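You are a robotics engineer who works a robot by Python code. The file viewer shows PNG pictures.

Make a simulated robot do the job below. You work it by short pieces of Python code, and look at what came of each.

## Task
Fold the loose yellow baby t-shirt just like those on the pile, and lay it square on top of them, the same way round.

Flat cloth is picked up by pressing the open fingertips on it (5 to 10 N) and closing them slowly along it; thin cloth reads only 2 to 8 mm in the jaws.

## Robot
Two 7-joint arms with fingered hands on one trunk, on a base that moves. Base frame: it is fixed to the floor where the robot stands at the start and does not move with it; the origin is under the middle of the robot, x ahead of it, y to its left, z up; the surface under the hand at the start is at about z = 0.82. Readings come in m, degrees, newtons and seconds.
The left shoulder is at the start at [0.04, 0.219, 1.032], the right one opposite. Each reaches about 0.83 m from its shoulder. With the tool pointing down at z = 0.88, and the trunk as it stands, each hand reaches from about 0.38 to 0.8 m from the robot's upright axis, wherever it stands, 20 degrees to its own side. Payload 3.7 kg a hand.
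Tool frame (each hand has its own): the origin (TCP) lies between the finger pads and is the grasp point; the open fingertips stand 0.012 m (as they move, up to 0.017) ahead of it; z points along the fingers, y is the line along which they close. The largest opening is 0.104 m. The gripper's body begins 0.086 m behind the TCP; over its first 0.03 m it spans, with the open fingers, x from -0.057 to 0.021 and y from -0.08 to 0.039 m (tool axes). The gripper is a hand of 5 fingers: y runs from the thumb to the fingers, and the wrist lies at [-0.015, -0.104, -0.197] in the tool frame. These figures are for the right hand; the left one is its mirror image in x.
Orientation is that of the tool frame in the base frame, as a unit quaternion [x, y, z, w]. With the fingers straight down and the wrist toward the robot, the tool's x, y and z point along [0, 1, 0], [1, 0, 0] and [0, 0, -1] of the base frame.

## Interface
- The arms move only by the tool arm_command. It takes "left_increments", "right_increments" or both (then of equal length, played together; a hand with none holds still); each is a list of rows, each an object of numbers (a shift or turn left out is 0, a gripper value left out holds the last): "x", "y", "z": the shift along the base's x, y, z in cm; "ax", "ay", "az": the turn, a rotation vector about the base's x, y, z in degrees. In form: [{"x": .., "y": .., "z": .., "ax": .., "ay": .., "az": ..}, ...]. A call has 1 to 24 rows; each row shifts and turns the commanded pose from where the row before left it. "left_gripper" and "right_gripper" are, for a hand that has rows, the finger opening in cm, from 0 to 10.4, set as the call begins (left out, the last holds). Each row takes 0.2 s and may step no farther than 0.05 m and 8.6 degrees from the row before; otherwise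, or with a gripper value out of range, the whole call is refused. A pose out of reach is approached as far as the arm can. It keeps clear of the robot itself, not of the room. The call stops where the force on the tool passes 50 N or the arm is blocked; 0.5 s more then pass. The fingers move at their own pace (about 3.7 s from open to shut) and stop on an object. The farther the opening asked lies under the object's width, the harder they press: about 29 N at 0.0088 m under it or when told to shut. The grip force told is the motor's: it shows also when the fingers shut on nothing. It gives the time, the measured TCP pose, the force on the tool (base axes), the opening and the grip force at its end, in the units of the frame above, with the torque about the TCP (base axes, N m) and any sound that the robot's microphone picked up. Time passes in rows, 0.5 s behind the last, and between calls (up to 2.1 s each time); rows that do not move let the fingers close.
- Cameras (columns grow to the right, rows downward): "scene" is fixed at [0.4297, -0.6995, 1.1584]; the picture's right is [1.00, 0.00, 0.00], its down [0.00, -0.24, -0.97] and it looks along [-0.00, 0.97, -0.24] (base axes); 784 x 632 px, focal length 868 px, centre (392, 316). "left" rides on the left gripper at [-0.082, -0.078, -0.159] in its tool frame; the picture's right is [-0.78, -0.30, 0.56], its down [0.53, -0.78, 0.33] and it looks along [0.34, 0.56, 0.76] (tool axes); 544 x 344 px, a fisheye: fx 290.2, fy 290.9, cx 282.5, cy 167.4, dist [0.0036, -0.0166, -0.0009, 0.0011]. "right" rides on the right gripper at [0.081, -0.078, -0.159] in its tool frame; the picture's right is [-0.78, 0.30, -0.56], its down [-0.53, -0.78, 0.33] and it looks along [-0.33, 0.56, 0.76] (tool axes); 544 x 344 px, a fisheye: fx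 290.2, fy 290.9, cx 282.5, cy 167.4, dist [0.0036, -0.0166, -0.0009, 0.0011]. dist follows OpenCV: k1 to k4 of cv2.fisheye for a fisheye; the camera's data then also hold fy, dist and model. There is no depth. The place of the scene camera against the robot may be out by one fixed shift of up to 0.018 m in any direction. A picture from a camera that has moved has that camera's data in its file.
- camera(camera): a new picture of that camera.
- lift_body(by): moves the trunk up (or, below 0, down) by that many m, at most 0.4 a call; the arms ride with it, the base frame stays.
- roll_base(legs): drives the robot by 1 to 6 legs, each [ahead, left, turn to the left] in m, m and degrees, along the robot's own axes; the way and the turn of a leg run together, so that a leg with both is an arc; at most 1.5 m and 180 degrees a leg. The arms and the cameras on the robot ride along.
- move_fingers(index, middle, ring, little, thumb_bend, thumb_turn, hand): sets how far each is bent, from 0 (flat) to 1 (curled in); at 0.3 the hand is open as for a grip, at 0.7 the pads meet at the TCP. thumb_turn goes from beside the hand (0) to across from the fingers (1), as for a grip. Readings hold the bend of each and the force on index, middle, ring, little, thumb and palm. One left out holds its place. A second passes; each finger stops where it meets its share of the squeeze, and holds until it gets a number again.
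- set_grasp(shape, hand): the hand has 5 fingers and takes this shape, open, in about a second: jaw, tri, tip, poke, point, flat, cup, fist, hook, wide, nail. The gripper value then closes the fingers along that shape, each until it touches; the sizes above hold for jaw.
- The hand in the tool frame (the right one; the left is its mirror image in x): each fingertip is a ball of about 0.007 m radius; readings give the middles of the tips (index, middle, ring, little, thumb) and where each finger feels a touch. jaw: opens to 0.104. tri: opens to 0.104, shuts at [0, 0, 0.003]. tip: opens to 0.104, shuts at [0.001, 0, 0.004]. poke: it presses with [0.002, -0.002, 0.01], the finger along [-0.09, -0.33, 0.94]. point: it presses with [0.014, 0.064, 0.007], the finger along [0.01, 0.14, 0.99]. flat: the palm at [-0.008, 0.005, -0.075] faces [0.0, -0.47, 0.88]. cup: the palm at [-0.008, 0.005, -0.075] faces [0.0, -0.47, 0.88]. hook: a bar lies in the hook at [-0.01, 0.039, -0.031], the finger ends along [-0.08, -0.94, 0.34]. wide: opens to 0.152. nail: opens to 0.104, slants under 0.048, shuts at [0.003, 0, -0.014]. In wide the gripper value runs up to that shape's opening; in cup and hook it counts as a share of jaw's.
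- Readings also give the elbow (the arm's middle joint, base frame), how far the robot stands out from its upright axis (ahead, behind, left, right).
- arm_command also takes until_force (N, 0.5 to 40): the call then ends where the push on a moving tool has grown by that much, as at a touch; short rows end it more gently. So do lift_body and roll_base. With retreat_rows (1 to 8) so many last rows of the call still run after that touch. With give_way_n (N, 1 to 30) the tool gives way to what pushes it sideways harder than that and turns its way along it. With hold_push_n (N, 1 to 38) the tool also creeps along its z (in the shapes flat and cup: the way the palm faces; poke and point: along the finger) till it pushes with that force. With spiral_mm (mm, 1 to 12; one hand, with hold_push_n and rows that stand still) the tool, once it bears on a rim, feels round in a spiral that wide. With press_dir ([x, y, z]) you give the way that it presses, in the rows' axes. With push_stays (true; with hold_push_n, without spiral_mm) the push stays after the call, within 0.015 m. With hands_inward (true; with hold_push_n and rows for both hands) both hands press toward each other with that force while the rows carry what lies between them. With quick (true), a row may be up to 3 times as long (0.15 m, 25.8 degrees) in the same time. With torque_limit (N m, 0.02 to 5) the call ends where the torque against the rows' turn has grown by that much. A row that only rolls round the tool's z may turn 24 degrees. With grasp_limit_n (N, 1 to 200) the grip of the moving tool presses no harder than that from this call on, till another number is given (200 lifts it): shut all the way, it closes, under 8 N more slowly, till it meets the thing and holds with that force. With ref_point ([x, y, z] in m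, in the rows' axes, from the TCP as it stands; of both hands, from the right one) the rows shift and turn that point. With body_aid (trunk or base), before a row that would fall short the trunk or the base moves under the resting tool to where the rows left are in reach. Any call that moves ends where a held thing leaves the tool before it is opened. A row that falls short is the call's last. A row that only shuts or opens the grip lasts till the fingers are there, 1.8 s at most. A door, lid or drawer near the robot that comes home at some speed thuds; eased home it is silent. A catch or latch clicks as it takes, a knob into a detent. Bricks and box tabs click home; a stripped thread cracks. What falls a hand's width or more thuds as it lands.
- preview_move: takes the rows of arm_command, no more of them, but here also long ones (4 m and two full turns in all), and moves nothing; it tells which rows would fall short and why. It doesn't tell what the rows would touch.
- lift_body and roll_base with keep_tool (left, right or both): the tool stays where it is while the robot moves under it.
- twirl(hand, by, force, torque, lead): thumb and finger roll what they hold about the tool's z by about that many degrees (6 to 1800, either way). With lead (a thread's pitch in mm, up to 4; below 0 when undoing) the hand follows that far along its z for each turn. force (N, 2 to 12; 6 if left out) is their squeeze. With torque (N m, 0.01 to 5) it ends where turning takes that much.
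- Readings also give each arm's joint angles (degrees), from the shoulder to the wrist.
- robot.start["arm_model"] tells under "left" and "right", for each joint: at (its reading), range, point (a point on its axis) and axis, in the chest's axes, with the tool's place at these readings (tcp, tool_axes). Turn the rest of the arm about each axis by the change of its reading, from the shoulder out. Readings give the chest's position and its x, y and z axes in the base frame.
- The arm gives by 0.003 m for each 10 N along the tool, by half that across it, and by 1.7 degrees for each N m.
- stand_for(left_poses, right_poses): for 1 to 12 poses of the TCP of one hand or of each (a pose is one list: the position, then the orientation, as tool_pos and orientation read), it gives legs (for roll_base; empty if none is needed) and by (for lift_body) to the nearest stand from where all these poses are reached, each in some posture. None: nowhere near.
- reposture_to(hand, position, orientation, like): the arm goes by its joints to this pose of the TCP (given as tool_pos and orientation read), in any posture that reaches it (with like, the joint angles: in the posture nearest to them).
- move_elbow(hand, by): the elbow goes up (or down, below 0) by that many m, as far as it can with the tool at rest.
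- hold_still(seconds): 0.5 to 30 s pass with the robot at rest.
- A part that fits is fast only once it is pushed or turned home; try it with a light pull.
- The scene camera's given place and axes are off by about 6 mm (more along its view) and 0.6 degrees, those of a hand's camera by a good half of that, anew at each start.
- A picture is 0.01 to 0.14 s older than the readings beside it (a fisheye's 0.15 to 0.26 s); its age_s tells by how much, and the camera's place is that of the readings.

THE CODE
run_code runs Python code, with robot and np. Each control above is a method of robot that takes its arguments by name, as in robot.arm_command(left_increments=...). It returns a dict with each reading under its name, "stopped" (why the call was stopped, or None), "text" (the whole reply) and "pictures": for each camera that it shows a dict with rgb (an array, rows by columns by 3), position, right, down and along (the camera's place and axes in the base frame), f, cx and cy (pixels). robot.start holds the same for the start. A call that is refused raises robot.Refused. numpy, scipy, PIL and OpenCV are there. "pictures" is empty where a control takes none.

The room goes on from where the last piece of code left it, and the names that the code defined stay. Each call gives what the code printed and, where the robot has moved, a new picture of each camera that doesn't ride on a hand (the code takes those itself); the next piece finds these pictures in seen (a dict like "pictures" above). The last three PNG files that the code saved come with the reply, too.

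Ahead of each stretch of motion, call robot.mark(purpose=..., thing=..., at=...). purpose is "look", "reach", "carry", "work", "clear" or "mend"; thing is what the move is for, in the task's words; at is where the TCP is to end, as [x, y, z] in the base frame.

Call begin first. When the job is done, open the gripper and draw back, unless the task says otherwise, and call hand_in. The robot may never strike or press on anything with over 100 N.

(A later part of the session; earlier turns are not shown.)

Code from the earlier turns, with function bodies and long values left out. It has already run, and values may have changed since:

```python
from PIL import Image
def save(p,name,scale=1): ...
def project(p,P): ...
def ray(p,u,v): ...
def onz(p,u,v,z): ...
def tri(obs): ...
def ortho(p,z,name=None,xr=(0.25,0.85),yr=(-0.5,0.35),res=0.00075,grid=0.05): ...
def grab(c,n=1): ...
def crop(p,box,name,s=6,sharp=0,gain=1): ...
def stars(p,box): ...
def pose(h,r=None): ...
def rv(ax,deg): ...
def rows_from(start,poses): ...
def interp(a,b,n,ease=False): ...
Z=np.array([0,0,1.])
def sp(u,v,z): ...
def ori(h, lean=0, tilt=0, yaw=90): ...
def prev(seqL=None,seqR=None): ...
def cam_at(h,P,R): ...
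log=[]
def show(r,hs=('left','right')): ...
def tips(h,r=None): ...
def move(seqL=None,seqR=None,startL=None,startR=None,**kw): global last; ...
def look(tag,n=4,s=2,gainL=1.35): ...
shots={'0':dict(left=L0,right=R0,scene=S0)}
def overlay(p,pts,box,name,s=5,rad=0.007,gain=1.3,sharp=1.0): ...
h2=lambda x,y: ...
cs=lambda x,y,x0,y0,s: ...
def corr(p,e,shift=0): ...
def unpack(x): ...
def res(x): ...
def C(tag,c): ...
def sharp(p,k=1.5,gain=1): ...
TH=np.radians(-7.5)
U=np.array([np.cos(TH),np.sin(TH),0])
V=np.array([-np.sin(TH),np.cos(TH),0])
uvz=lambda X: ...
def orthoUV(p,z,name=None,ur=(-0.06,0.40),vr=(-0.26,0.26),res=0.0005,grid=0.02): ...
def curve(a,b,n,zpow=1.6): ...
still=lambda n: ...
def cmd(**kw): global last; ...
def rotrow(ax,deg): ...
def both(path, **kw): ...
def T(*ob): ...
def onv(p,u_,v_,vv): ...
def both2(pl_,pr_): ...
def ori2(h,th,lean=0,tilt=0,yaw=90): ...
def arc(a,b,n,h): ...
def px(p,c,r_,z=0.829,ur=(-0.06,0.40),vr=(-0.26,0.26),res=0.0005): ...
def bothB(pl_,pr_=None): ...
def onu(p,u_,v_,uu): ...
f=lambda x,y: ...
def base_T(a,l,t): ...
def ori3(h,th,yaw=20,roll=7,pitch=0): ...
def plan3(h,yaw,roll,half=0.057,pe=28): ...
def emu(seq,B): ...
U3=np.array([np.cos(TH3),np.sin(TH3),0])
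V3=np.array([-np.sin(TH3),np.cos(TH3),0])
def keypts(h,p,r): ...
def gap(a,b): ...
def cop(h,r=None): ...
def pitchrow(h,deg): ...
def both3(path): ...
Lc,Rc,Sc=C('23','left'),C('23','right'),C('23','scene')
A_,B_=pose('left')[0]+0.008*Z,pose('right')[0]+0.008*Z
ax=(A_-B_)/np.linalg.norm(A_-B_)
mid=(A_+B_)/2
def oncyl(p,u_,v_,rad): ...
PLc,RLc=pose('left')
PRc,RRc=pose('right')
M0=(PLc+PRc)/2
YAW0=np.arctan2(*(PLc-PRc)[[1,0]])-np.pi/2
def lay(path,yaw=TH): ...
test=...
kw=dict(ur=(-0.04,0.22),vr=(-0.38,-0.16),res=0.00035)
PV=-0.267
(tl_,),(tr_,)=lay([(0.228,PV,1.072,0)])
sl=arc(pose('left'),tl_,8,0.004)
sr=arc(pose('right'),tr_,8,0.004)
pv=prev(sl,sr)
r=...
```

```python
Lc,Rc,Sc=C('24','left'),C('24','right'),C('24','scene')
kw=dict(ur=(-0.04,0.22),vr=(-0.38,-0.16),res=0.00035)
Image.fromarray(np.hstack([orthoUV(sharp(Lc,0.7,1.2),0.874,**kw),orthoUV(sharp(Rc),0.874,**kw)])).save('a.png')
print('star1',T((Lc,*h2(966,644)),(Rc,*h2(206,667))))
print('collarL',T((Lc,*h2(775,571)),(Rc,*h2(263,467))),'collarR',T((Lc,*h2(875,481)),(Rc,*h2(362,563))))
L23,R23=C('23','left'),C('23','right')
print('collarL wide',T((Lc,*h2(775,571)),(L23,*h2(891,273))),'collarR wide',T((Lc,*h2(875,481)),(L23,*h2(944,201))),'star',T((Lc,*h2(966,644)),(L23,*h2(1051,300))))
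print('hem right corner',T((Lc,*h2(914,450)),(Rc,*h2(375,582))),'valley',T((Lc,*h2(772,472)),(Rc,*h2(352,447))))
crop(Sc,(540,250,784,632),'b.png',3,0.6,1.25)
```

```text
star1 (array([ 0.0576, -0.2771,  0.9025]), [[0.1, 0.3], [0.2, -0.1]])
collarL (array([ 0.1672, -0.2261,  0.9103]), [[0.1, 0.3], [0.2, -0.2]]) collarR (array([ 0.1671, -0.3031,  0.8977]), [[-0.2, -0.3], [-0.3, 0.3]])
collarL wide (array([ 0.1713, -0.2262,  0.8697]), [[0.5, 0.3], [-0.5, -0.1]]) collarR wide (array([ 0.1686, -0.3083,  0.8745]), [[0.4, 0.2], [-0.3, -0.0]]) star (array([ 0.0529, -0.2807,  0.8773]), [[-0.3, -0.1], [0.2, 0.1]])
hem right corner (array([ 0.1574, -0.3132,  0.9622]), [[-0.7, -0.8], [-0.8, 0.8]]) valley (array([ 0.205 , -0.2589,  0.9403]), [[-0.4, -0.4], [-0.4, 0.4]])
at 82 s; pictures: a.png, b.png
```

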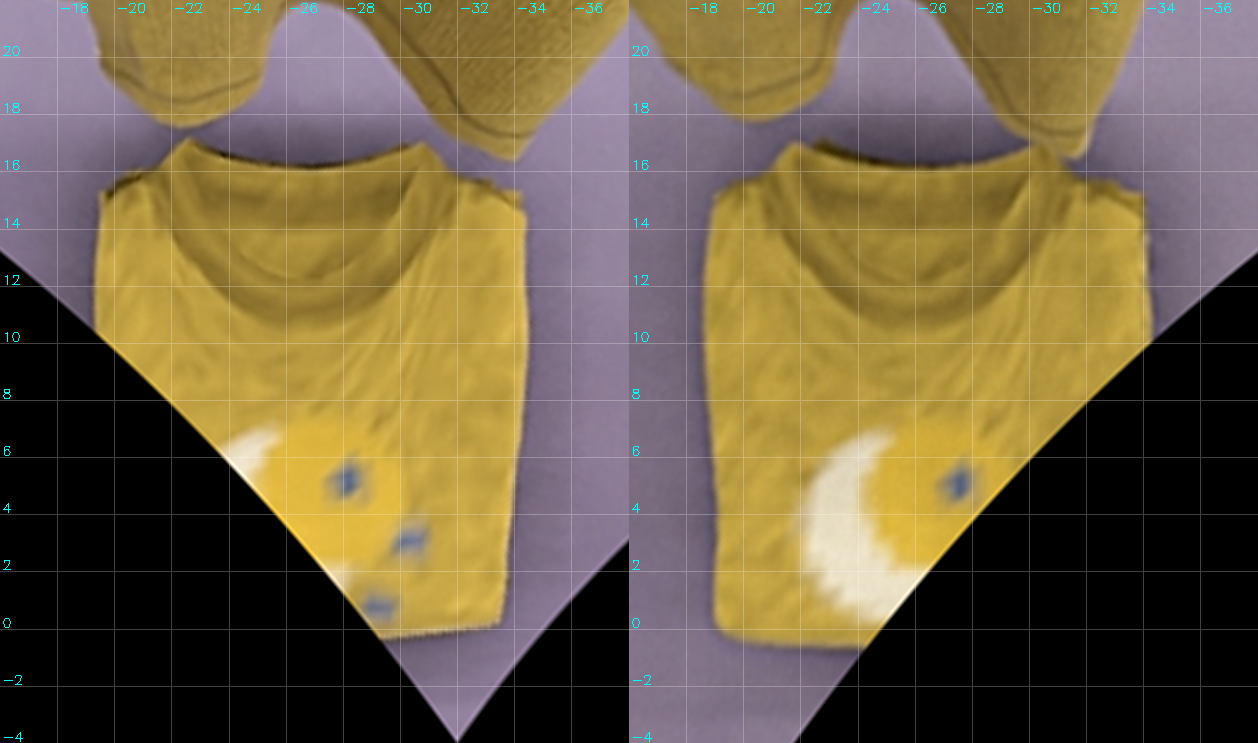

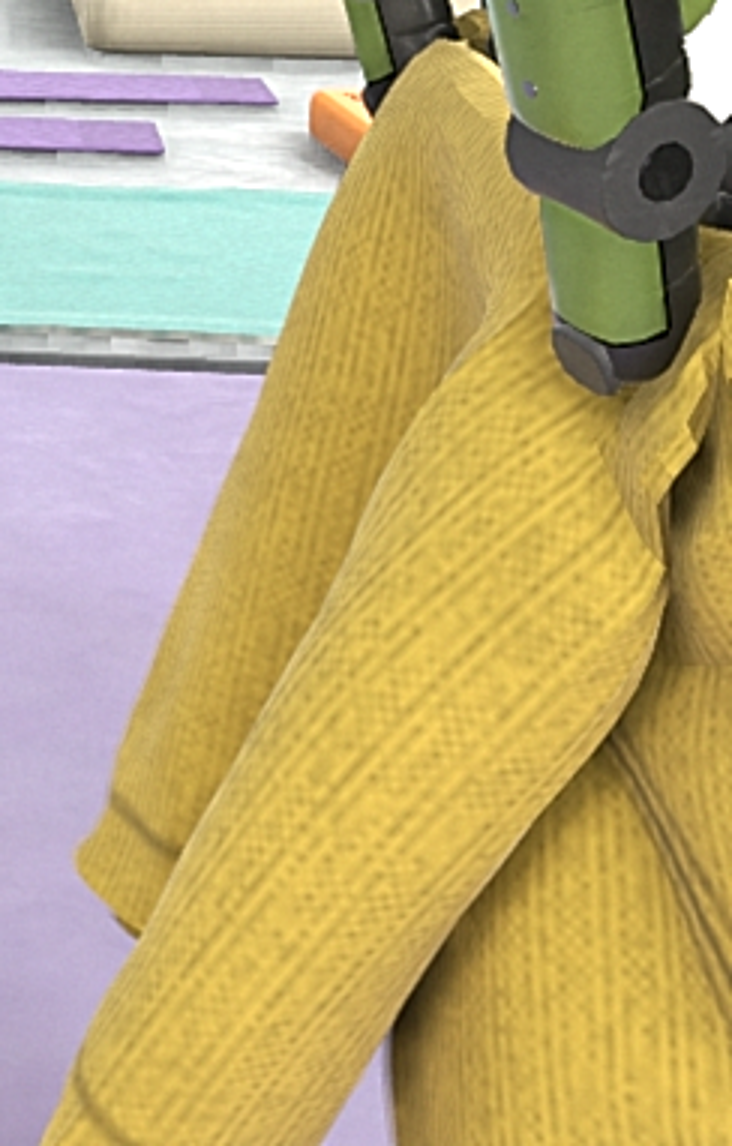

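```python
PV=-0.2655
pA=[(0.243,PV,1.058,0),(0.250,PV,1.034,0),(0.247,PV,1.011,1),(0.228,PV,0.999,3),(0.200,PV,0.997,5),(0.172,PV,0.997,7),(0.145,PV,0.995,9),(0.122,PV,0.990,11),(0.105,PV,0.983,13)]
pB=[(0.088,PV,0.974,15),(0.068,PV,0.960,18),(0.050,PV,0.944,21),(0.036,PV,0.930,23)]
pC=[(0.02,PV,0.917,25),(0.002,PV,0.906,26)]
pv=prev(*lay(pA+pB+pC))
if 'every row' in pv['text']:
    robot.mark(purpose='carry',thing='loose yellow t-shirt, lay it on the pile',at=[float(x) for x in lay(pC)[1][-1][0]])
    r=move(*lay(pA));print(r['left_elbow'],r['right_elbow'])
    o=look('25')
```

```text
every row is in reach
left fingertips at the last pose, as now bent (base frame): [[0.348, -0.287, 0.903], [0.357, -0.271, 0.904], [0.357, -0.252, 0.904], [0.361, -0.237, 0.915], [0.337, -0.276, 0.898]]
right fingertips at the last pose, as now bent (base frame): [[0.337, -0.38, 0.905], [0.34, -0.397, 0.907], [0.335, -0.416, 0.906], [0.335, -0.433, 0.917], [0.324, -0.389, 0.901]]
t 85.1 stopped: None
left pos [0.446, -0.2899, 0.9821] F [0.4, -1.0, -0.1] w 0.0 grip 28.8 ff [0.0, 0.1, 0.0, 0.0, 0.1, 0.1]
right pos [0.4309, -0.4026, 0.9842] F [0.8, 0.6, 0.0] w 0.0 grip 28.7 ff [0.0, 0.0, 0.1, 0.1, 0.1, 0.0]
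[0.389, 0.0968, 1.1601] [0.0101, -0.538, 1.163]
at 86 s; pictures: scene, l.png, r.png
```

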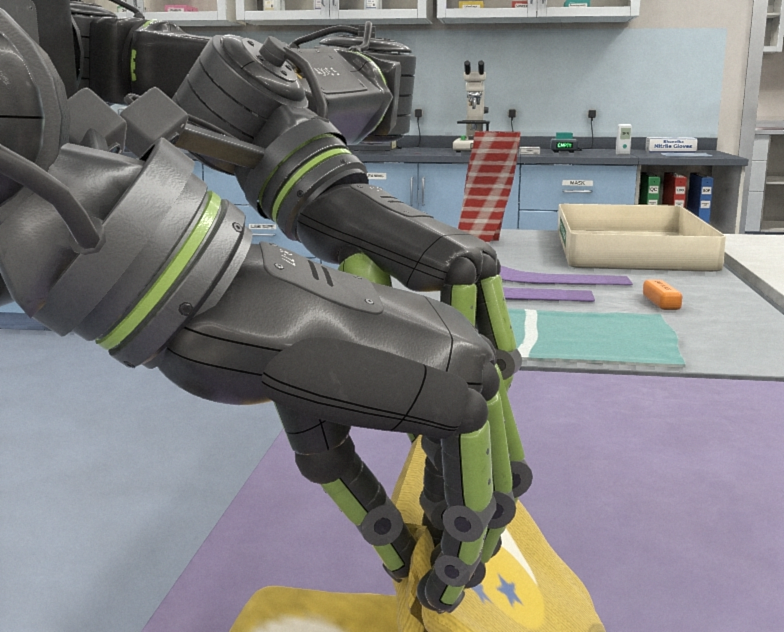

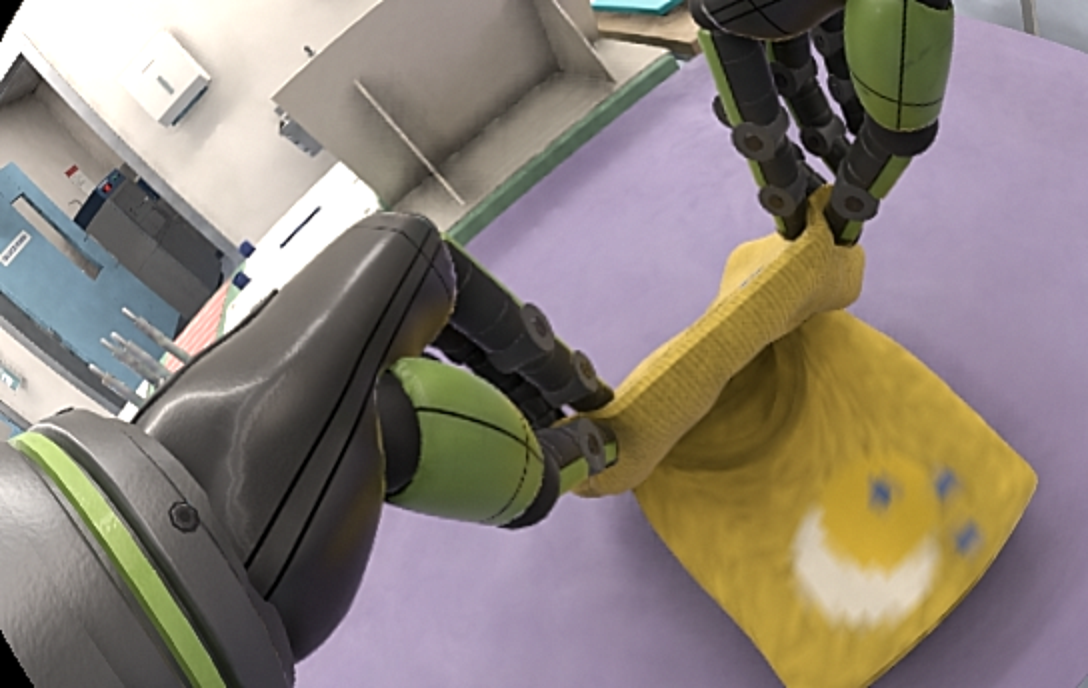

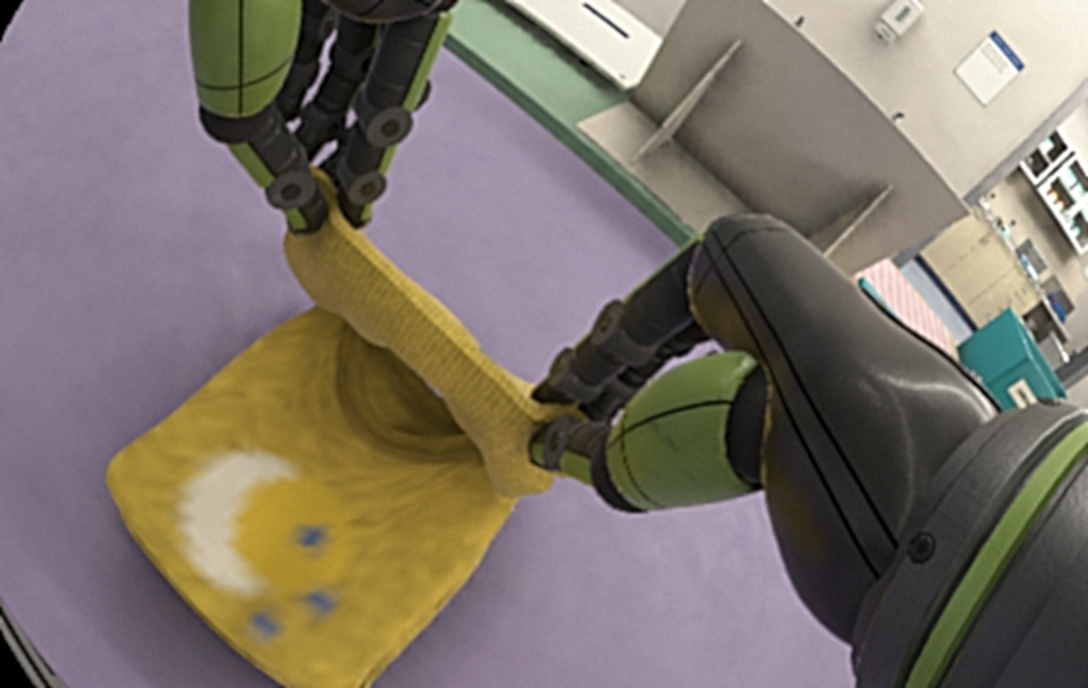

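```python
kw=dict(ur=(-0.04,0.22),vr=(-0.38,-0.16),res=0.00035)
Image.fromarray(np.hstack([orthoUV(sharp(C('25','left'),0.7,1.2),0.875,**kw),orthoUV(sharp(C('25','right')),0.875,**kw)])).save('a.png')
d_=(PLc-PRc)/np.linalg.norm(PLc-PRc);PLc=PLc-0.001*d_;PRc=PRc+0.001*d_
r=move(*lay(pB));print(r['left_elbow'],r['right_elbow'])
o=look('26')
```

```text
t 87.8 stopped: None
left pos [0.3784, -0.2826, 0.9291] F [0.5, -0.5, 0.3] w 0.0 grip 29.6 ff [0.0, 0.1, 0.1, 0.0, 0.0, 0.1]
right pos [0.3632, -0.3937, 0.9313] F [0.8, 0.6, 0.2] w 0.0 grip 28.6 ff [0.0, 0.0, 0.0, 0.1, 0.0, 0.1]
[0.3612, 0.0861, 1.0721] [-0.0609, -0.536, 1.177]
at 88 s; pictures: scene, a.png, l.png, r.png
```

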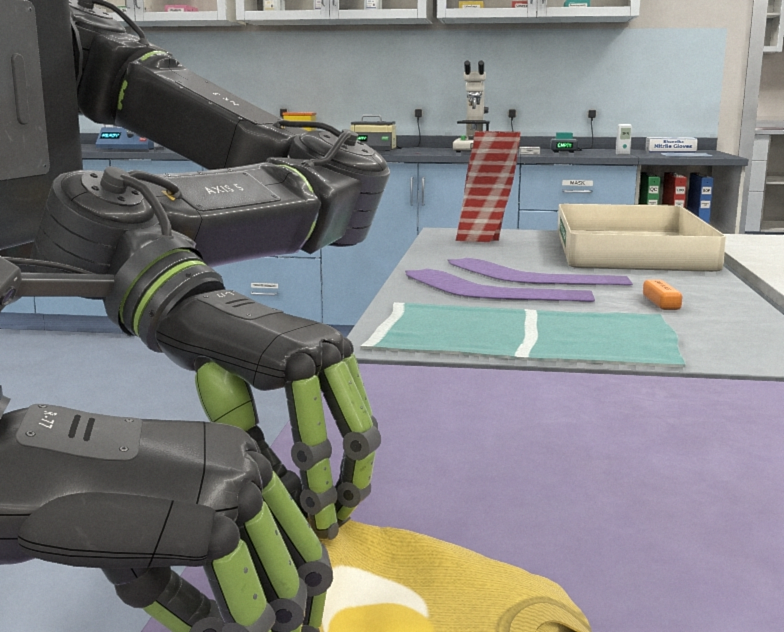

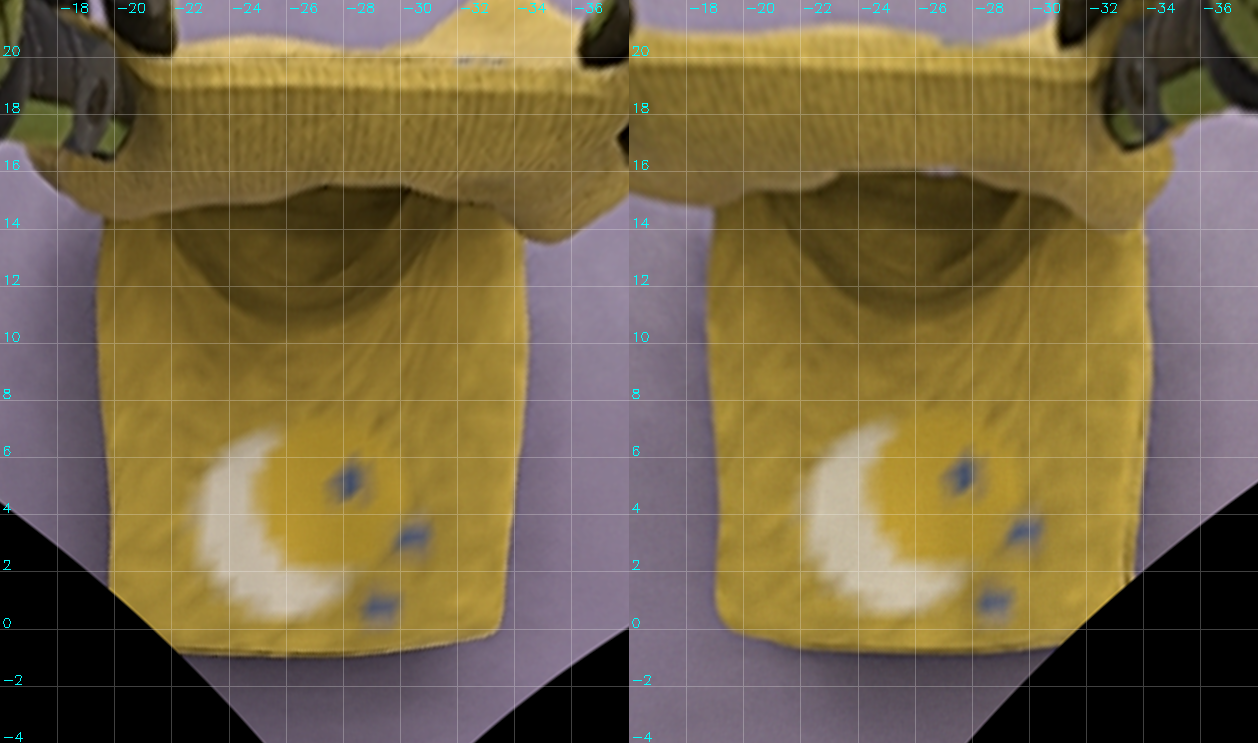

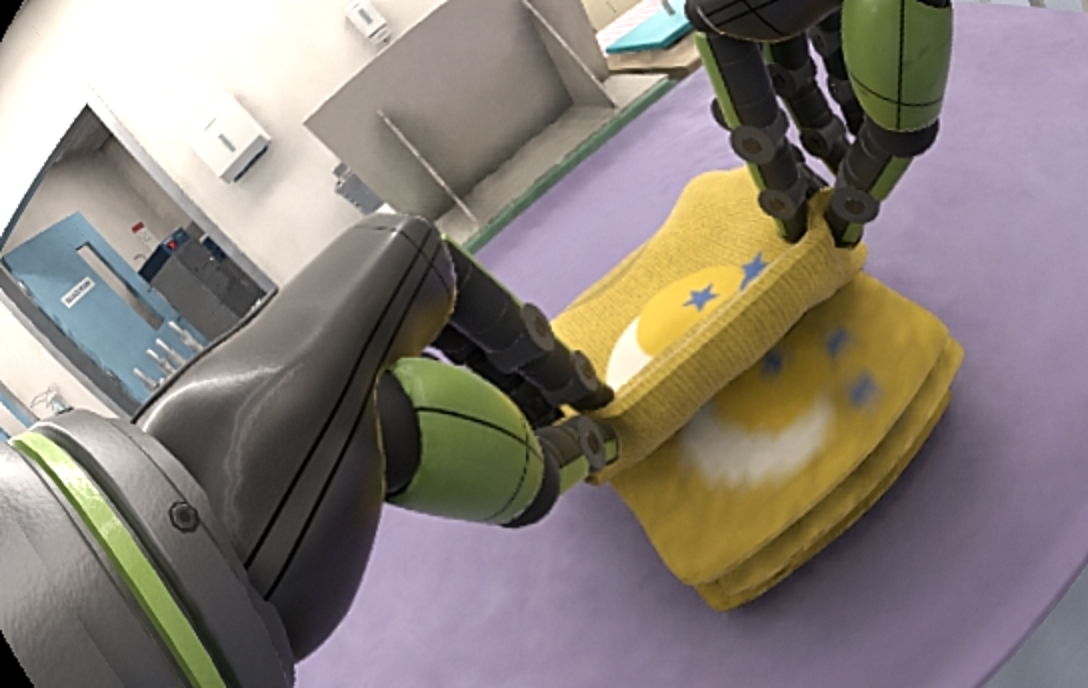

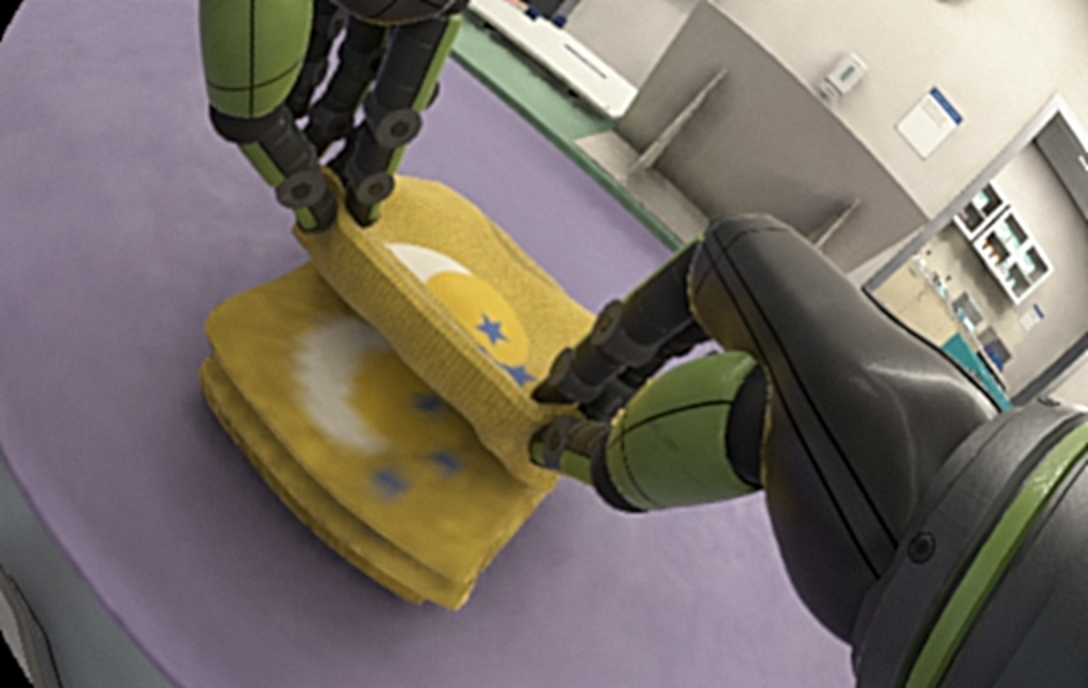

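```python
Lc,Rc,Sc=C('26','left'),C('26','right'),C('26','scene')
print('my star1',T((Lc,*h2(701,297)),(Rc,*h2(490,329))),'my star2',T((Lc,*h2(753,268)),(Rc,*h2(519,375))))
print('pile star1',T((Lc,*h2(771,362)),(Rc,*h2(427,404))),'star2',T((Lc,*h2(838,342)),(Rc,*h2(446,462))),'star3',T((Lc,*h2(863,389)),(Rc,*h2(389,482))))
print(uvz(pose('left')[0]),uvz(pose('right')[0]))
kw=dict(ur=(-0.04,0.22),vr=(-0.38,-0.16),res=0.00035)
Image.fromarray(np.hstack([orthoUV(sharp(Lc,0.7,1.2),0.905,**kw),orthoUV(sharp(Rc),0.905,**kw)])).save('a.png')
crop(Sc,(300,490,620,632),'b.png',4,0.6,1.1)
print([onv(Sc,*q,-0.2) for q in[(400,528),(470,555),(540,577),(580,610)]])
```

```text
my star1 (array([ 0.0738, -0.2773,  0.9107]), [[-2.0, -1.9], [-1.7, 2.2]]) my star2 (array([ 0.0607, -0.2986,  0.9133]), [[-2.0, -1.9], [-1.7, 2.2]])
pile star1 (array([ 0.043 , -0.2792,  0.8859]), [[-1.7, -1.6], [-1.4, 1.9]]) star2 (array([ 0.0226, -0.2997,  0.89  ]), [[-2.4, -2.4], [-2.2, 2.6]]) star3 (array([-6.000e-04, -2.897e-01,  8.892e-01]), [[-2.3, -2.3], [-2.1, 2.5]])
[ 0.0363 -0.21    0.9291] [ 0.0357 -0.3221  0.9313]
[array([ 0.0814, -0.2   ,  0.9252]), array([ 0.1195, -0.2   ,  0.9122]), array([ 0.1571, -0.2   ,  0.9023]), array([ 0.1792, -0.2   ,  0.8845])]
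at 88 s; pictures: a.png, b.png
```

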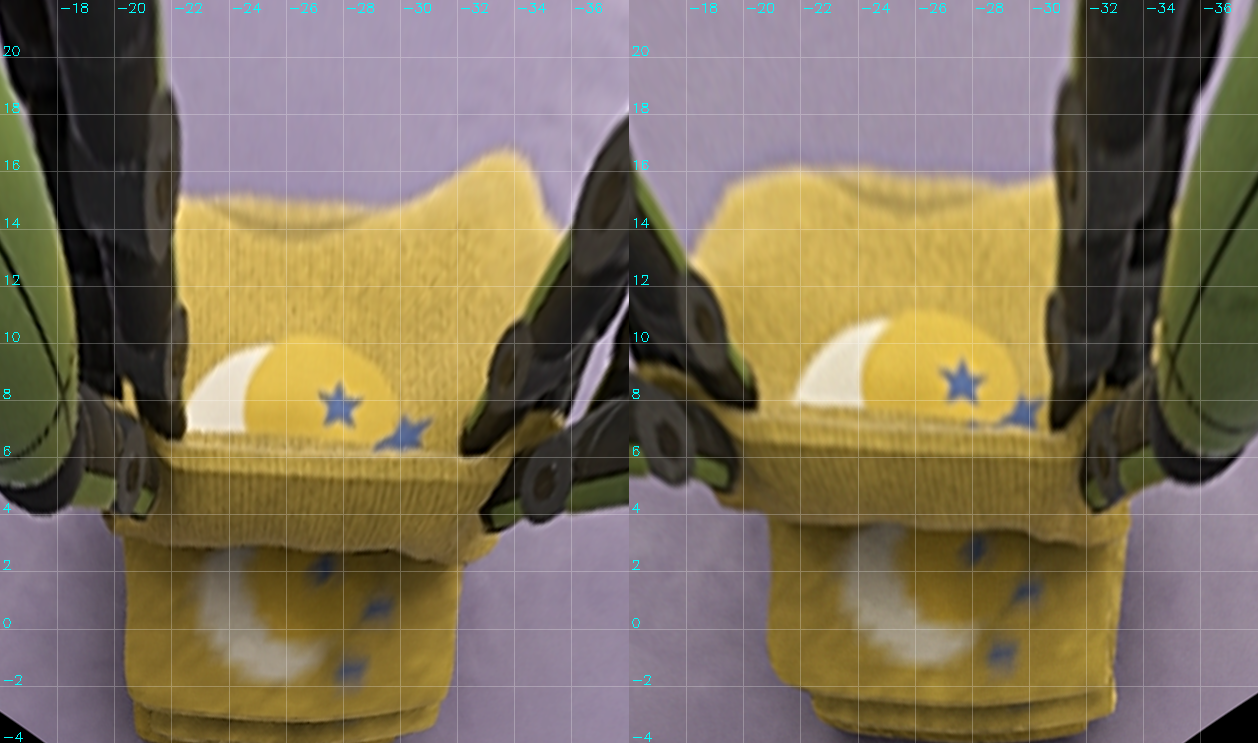

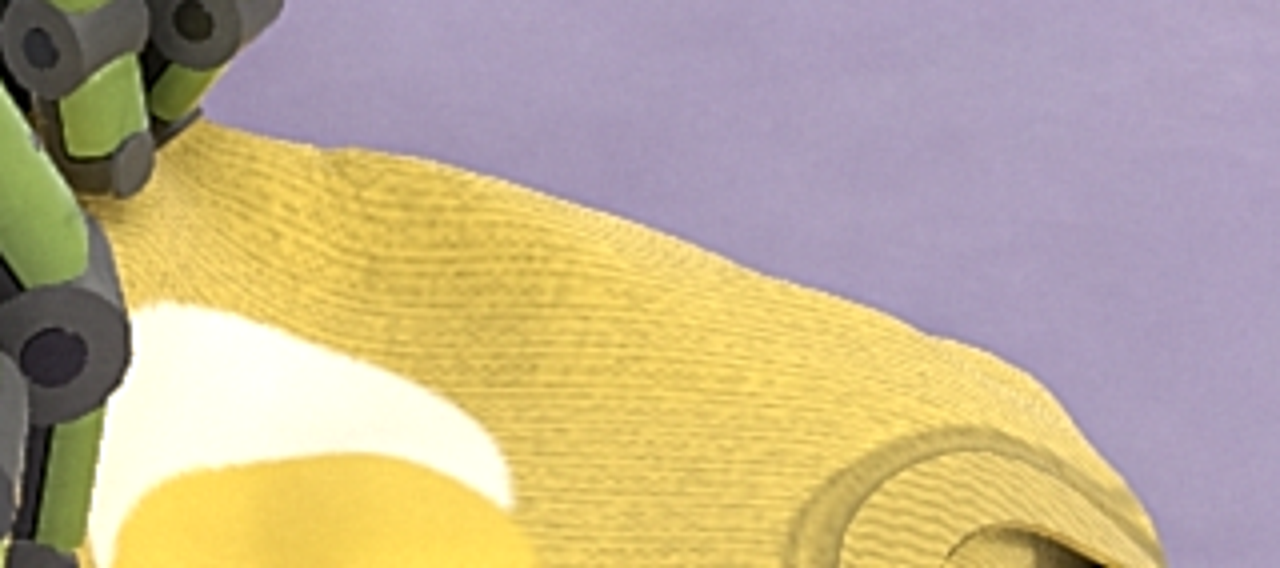

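```python
pC=[(0.022,PV,0.920,25),(0.008,PV,0.911,27),(-0.003,PV,0.903,28)]
pv=prev(*lay(pC+[(-0.012,PV,0.91,28),(-0.03,PV,0.93,26),(-0.03,PV,0.97,20)]))
r=move(*lay(pC));print(r['left_elbow'],r['right_elbow'])
o=look('27')
Lc,Rc,Sc=C('27','left'),C('27','right'),C('27','scene')
Image.fromarray(np.hstack([orthoUV(sharp(Lc,0.7,1.2),0.903,**kw),orthoUV(sharp(Rc),0.903,**kw)])).save('a.png')
```

```text
every row is in reach
left fingertips at the last pose, as now bent (base frame): [[0.319, -0.285, 0.967], [0.326, -0.267, 0.967], [0.326, -0.25, 0.967], [0.331, -0.234, 0.977], [0.308, -0.275, 0.964]]
right fingertips at the last pose, as now bent (base frame): [[0.306, -0.374, 0.968], [0.309, -0.391, 0.969], [0.304, -0.41, 0.968], [0.305, -0.427, 0.979], [0.293, -0.383, 0.965]]
t 89.7 stopped: None
left pos [0.3401, -0.2784, 0.9019] F [0.3, -0.2, 1.2] w 0.0 grip 28.8 ff [0.1, 0.0, 0.0, 0.1, 0.0, 0.0]
right pos [0.3248, -0.3876, 0.9048] F [2.6, -0.3, 5.0] w 0.0 grip 28.4 ff [0.1, 0.0, 0.0, 0.0, 0.0, 0.0]
[0.3228, 0.0848, 1.0112] [-0.084, -0.5321, 1.1871]
at 90 s; pictures: scene, l.png, r.png, a.png
```

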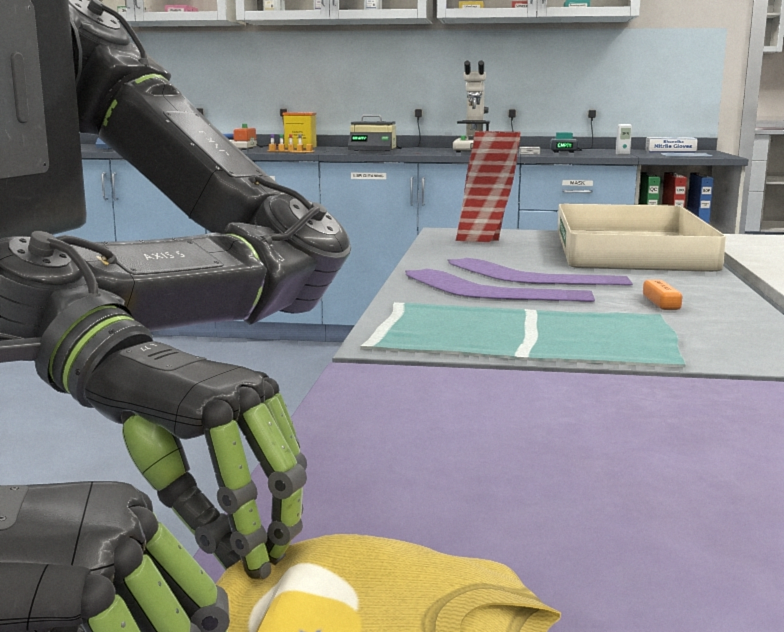

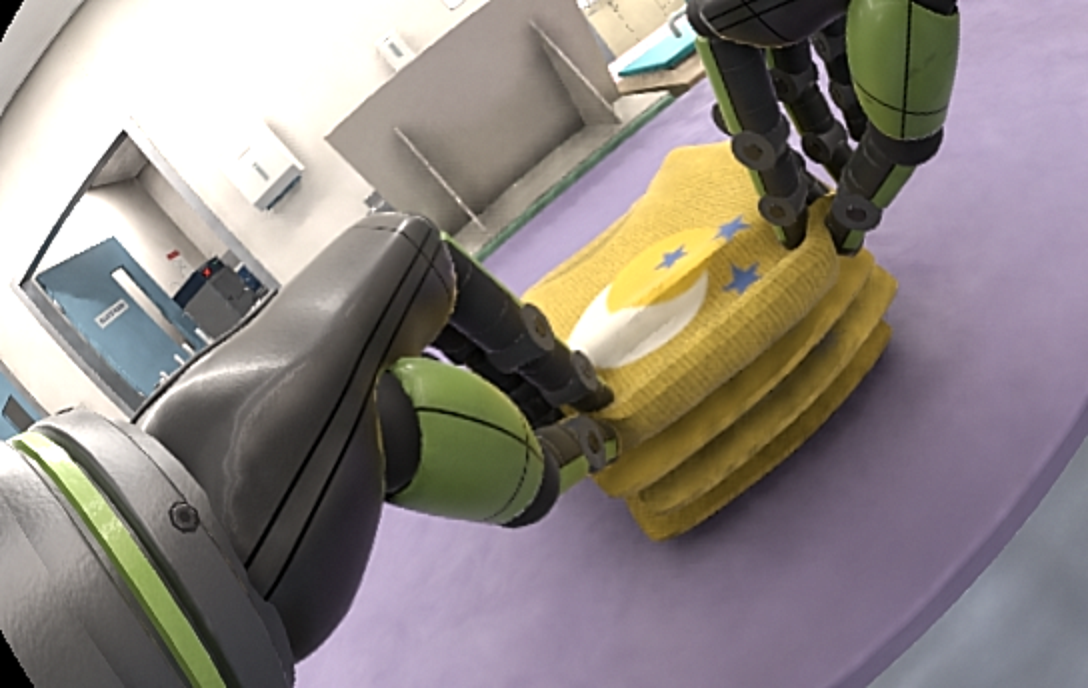

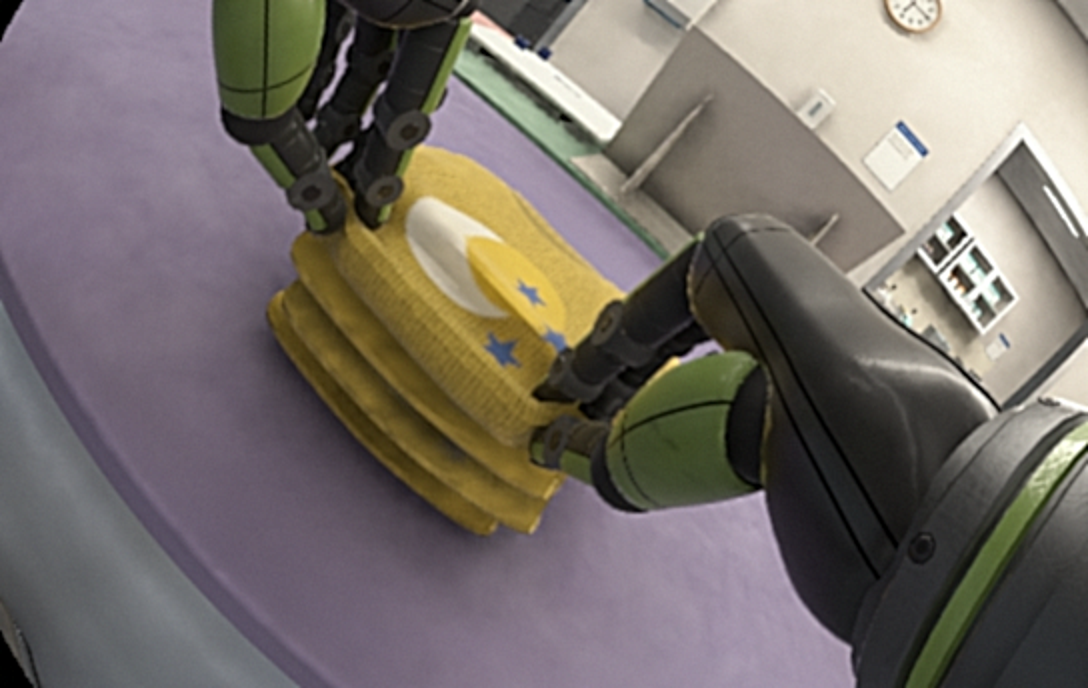

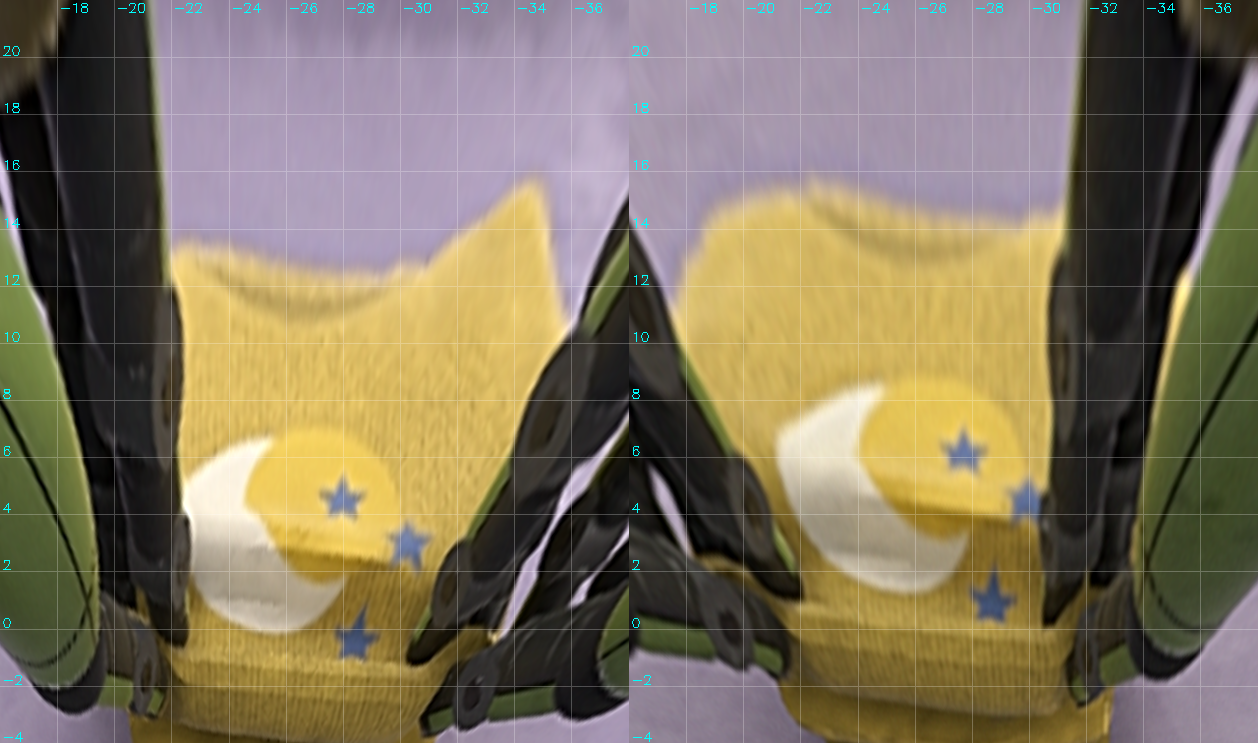

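```python
PL,RL=pose('left');PR,RR=pose('right')
st=[(-0.001,0.002,0),(-0.003,0.004,0),(-0.005,0.006,0),(-0.006,0.010,0),(-0.007,0.020,0),(-0.006,0.038,3),(-0.002,0.06,8),(0.006,0.082,14),(0.014,0.098,19)]
sl=[(PL+a*U+c*Z+V*0.012*k/19,rv(V,k+1e-9)*RL) for a,c,k in st];sr=[(PR+a*U+c*Z-V*0.012*k/19,rv(V,k+1e-9)*RR) for a,c,k in st]
pv=prev(sl,sr)
robot.mark(purpose='clear',thing='folded yellow t-shirt on the pile',at=[float(x) for x in sr[-1][0]])
r=move(sl,sr,left_gripper=2.4,right_gripper=2.4)
o=look('28')
Lc,Rc,Sc=C('28','left'),C('28','right'),C('28','scene')
Image.fromarray(np.hstack([orthoUV(sharp(Lc,0.7,1.2),0.903,**kw),orthoUV(sharp(Rc),0.903,**kw)])).save('a.png')
```

```text
every row is in reach
left fingertips at the last pose, as now bent (base frame): [[0.36, -0.279, 0.997], [0.367, -0.261, 0.996], [0.368, -0.243, 0.996], [0.375, -0.228, 1.006], [0.349, -0.269, 0.997]]
right fingertips at the last pose, as now bent (base frame): [[0.346, -0.391, 0.998], [0.348, -0.408, 0.997], [0.343, -0.427, 0.998], [0.345, -0.444, 1.007], [0.331, -0.401, 0.998]]
t 92.9 stopped: None
left pos [0.3566, -0.2675, 0.9999] F [0.5, 0.2, 0.2] w 0.0256 grip 0.1 ff [0.0, 0.0, 0.0, 0.0, 0.0, 0.0]
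right pos [0.3375, -0.3998, 1.001] F [0.6, 0.0, 0.2] w 0.0258 grip 0.0 ff [0.1, 0.1, 0.0, 0.0, 0.1, 0.1]
at 93 s; pictures: scene, l.png, r.png, a.png
```

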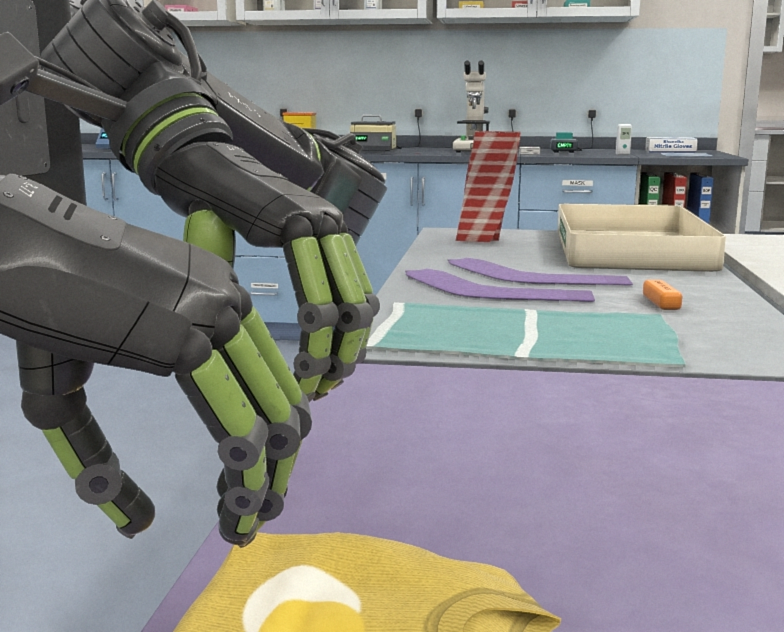

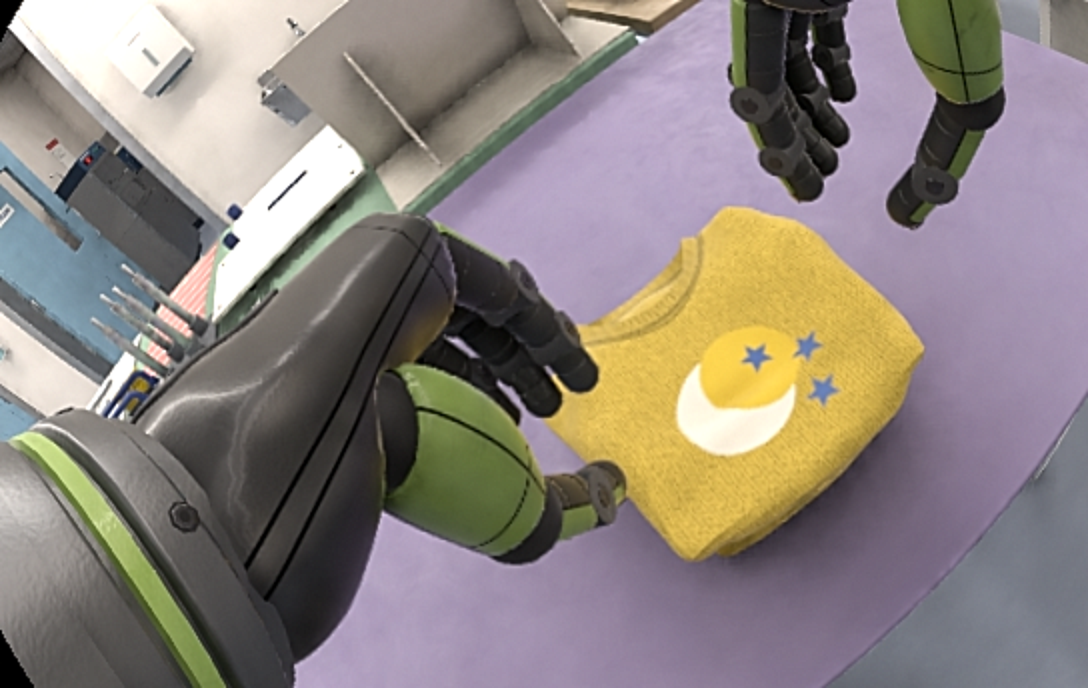

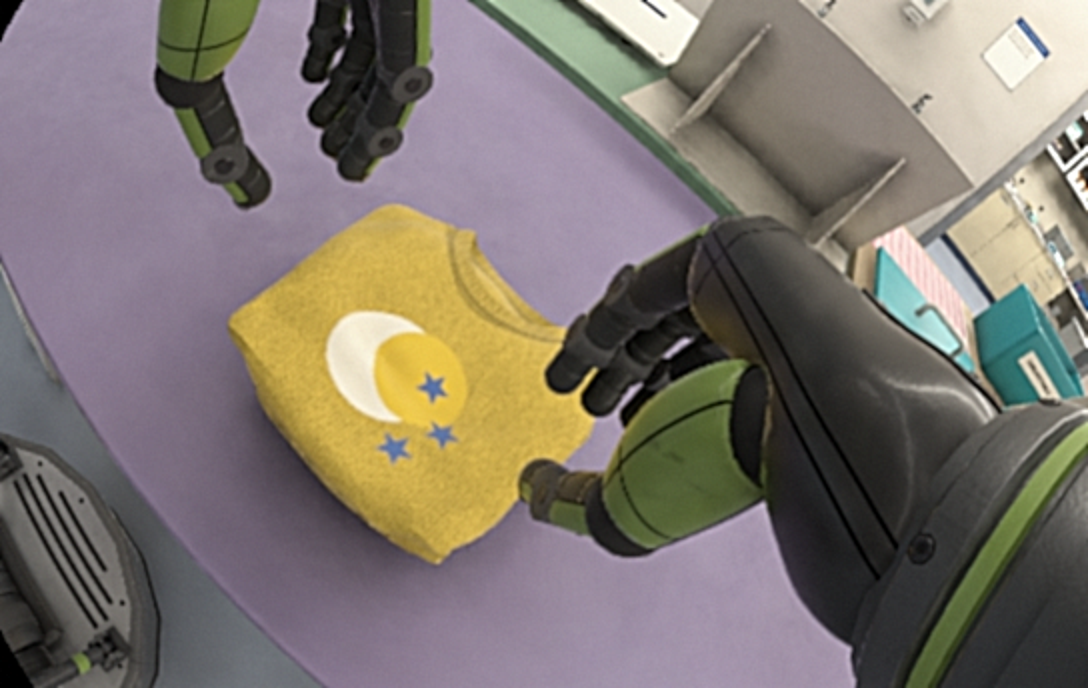

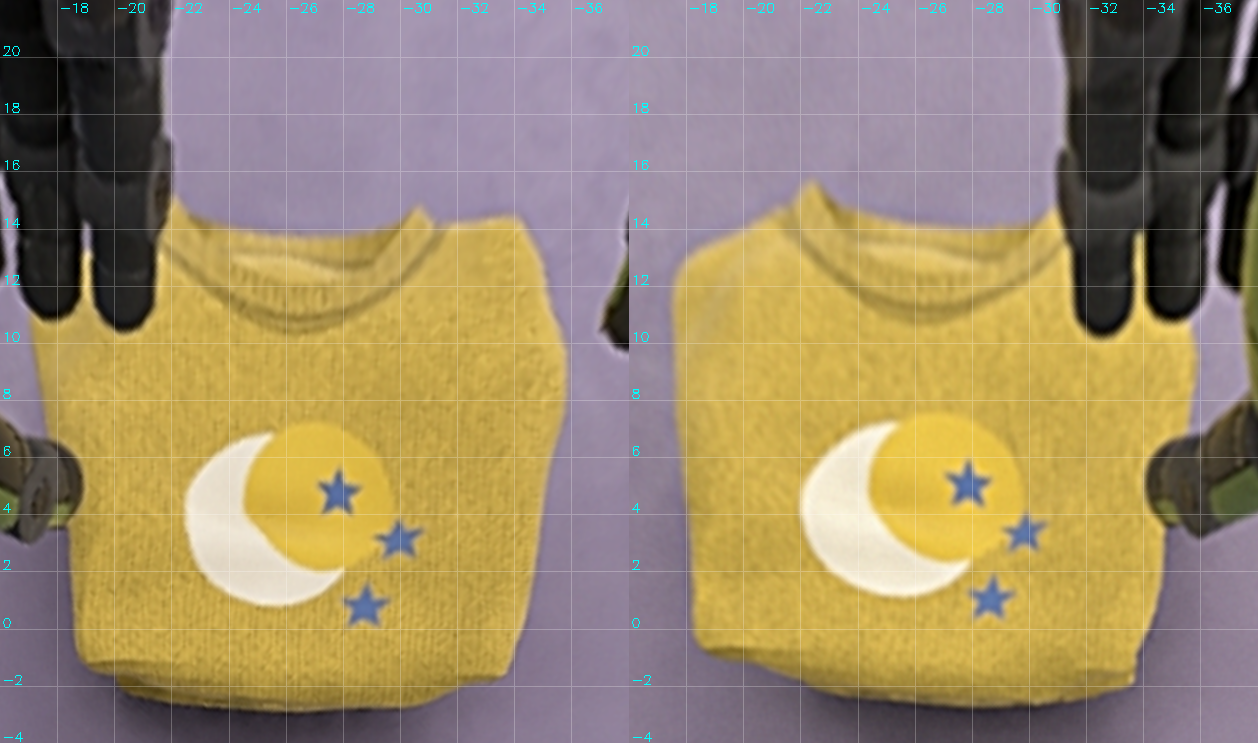

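```python
for c in('left','right','scene'): shots['28'][c]=grab(c,10)
Lc,Rc,Sc=C('28','left'),C('28','right'),C('28','scene')
crop(Lc,(265,90,475,295),'a.png',6,0.8,1.15)
crop(Rc,(105,90,315,295),'b.png',6,1.5,1.15)
crop(Sc,(160,510,580,632),'c.png',4,0.6,1.05)
sL=stars(Lc,(368,162,424,205));sR=stars(Rc,(185,184,232,235));print(sL,sR)
```

```text
[(np.float64(403.33), np.float64(172.7), np.int32(117)), (np.float64(377.7), np.float64(178.06), np.int32(105)), (np.float64(411.15), np.float64(194.49), np.int32(154)), (np.float64(391.11), np.float64(201.09), np.int32(94))] [(np.float64(188.16), np.float64(201.98), np.int32(115)), (np.float64(216.02), np.float64(193.47), np.int32(101)), (np.float64(220.57), np.float64(217.16), np.int32(104)), (np.float64(196.75), np.float64(223.74), np.int32(142))]
at 93 s; pictures: a.png, b.png, c.png
```

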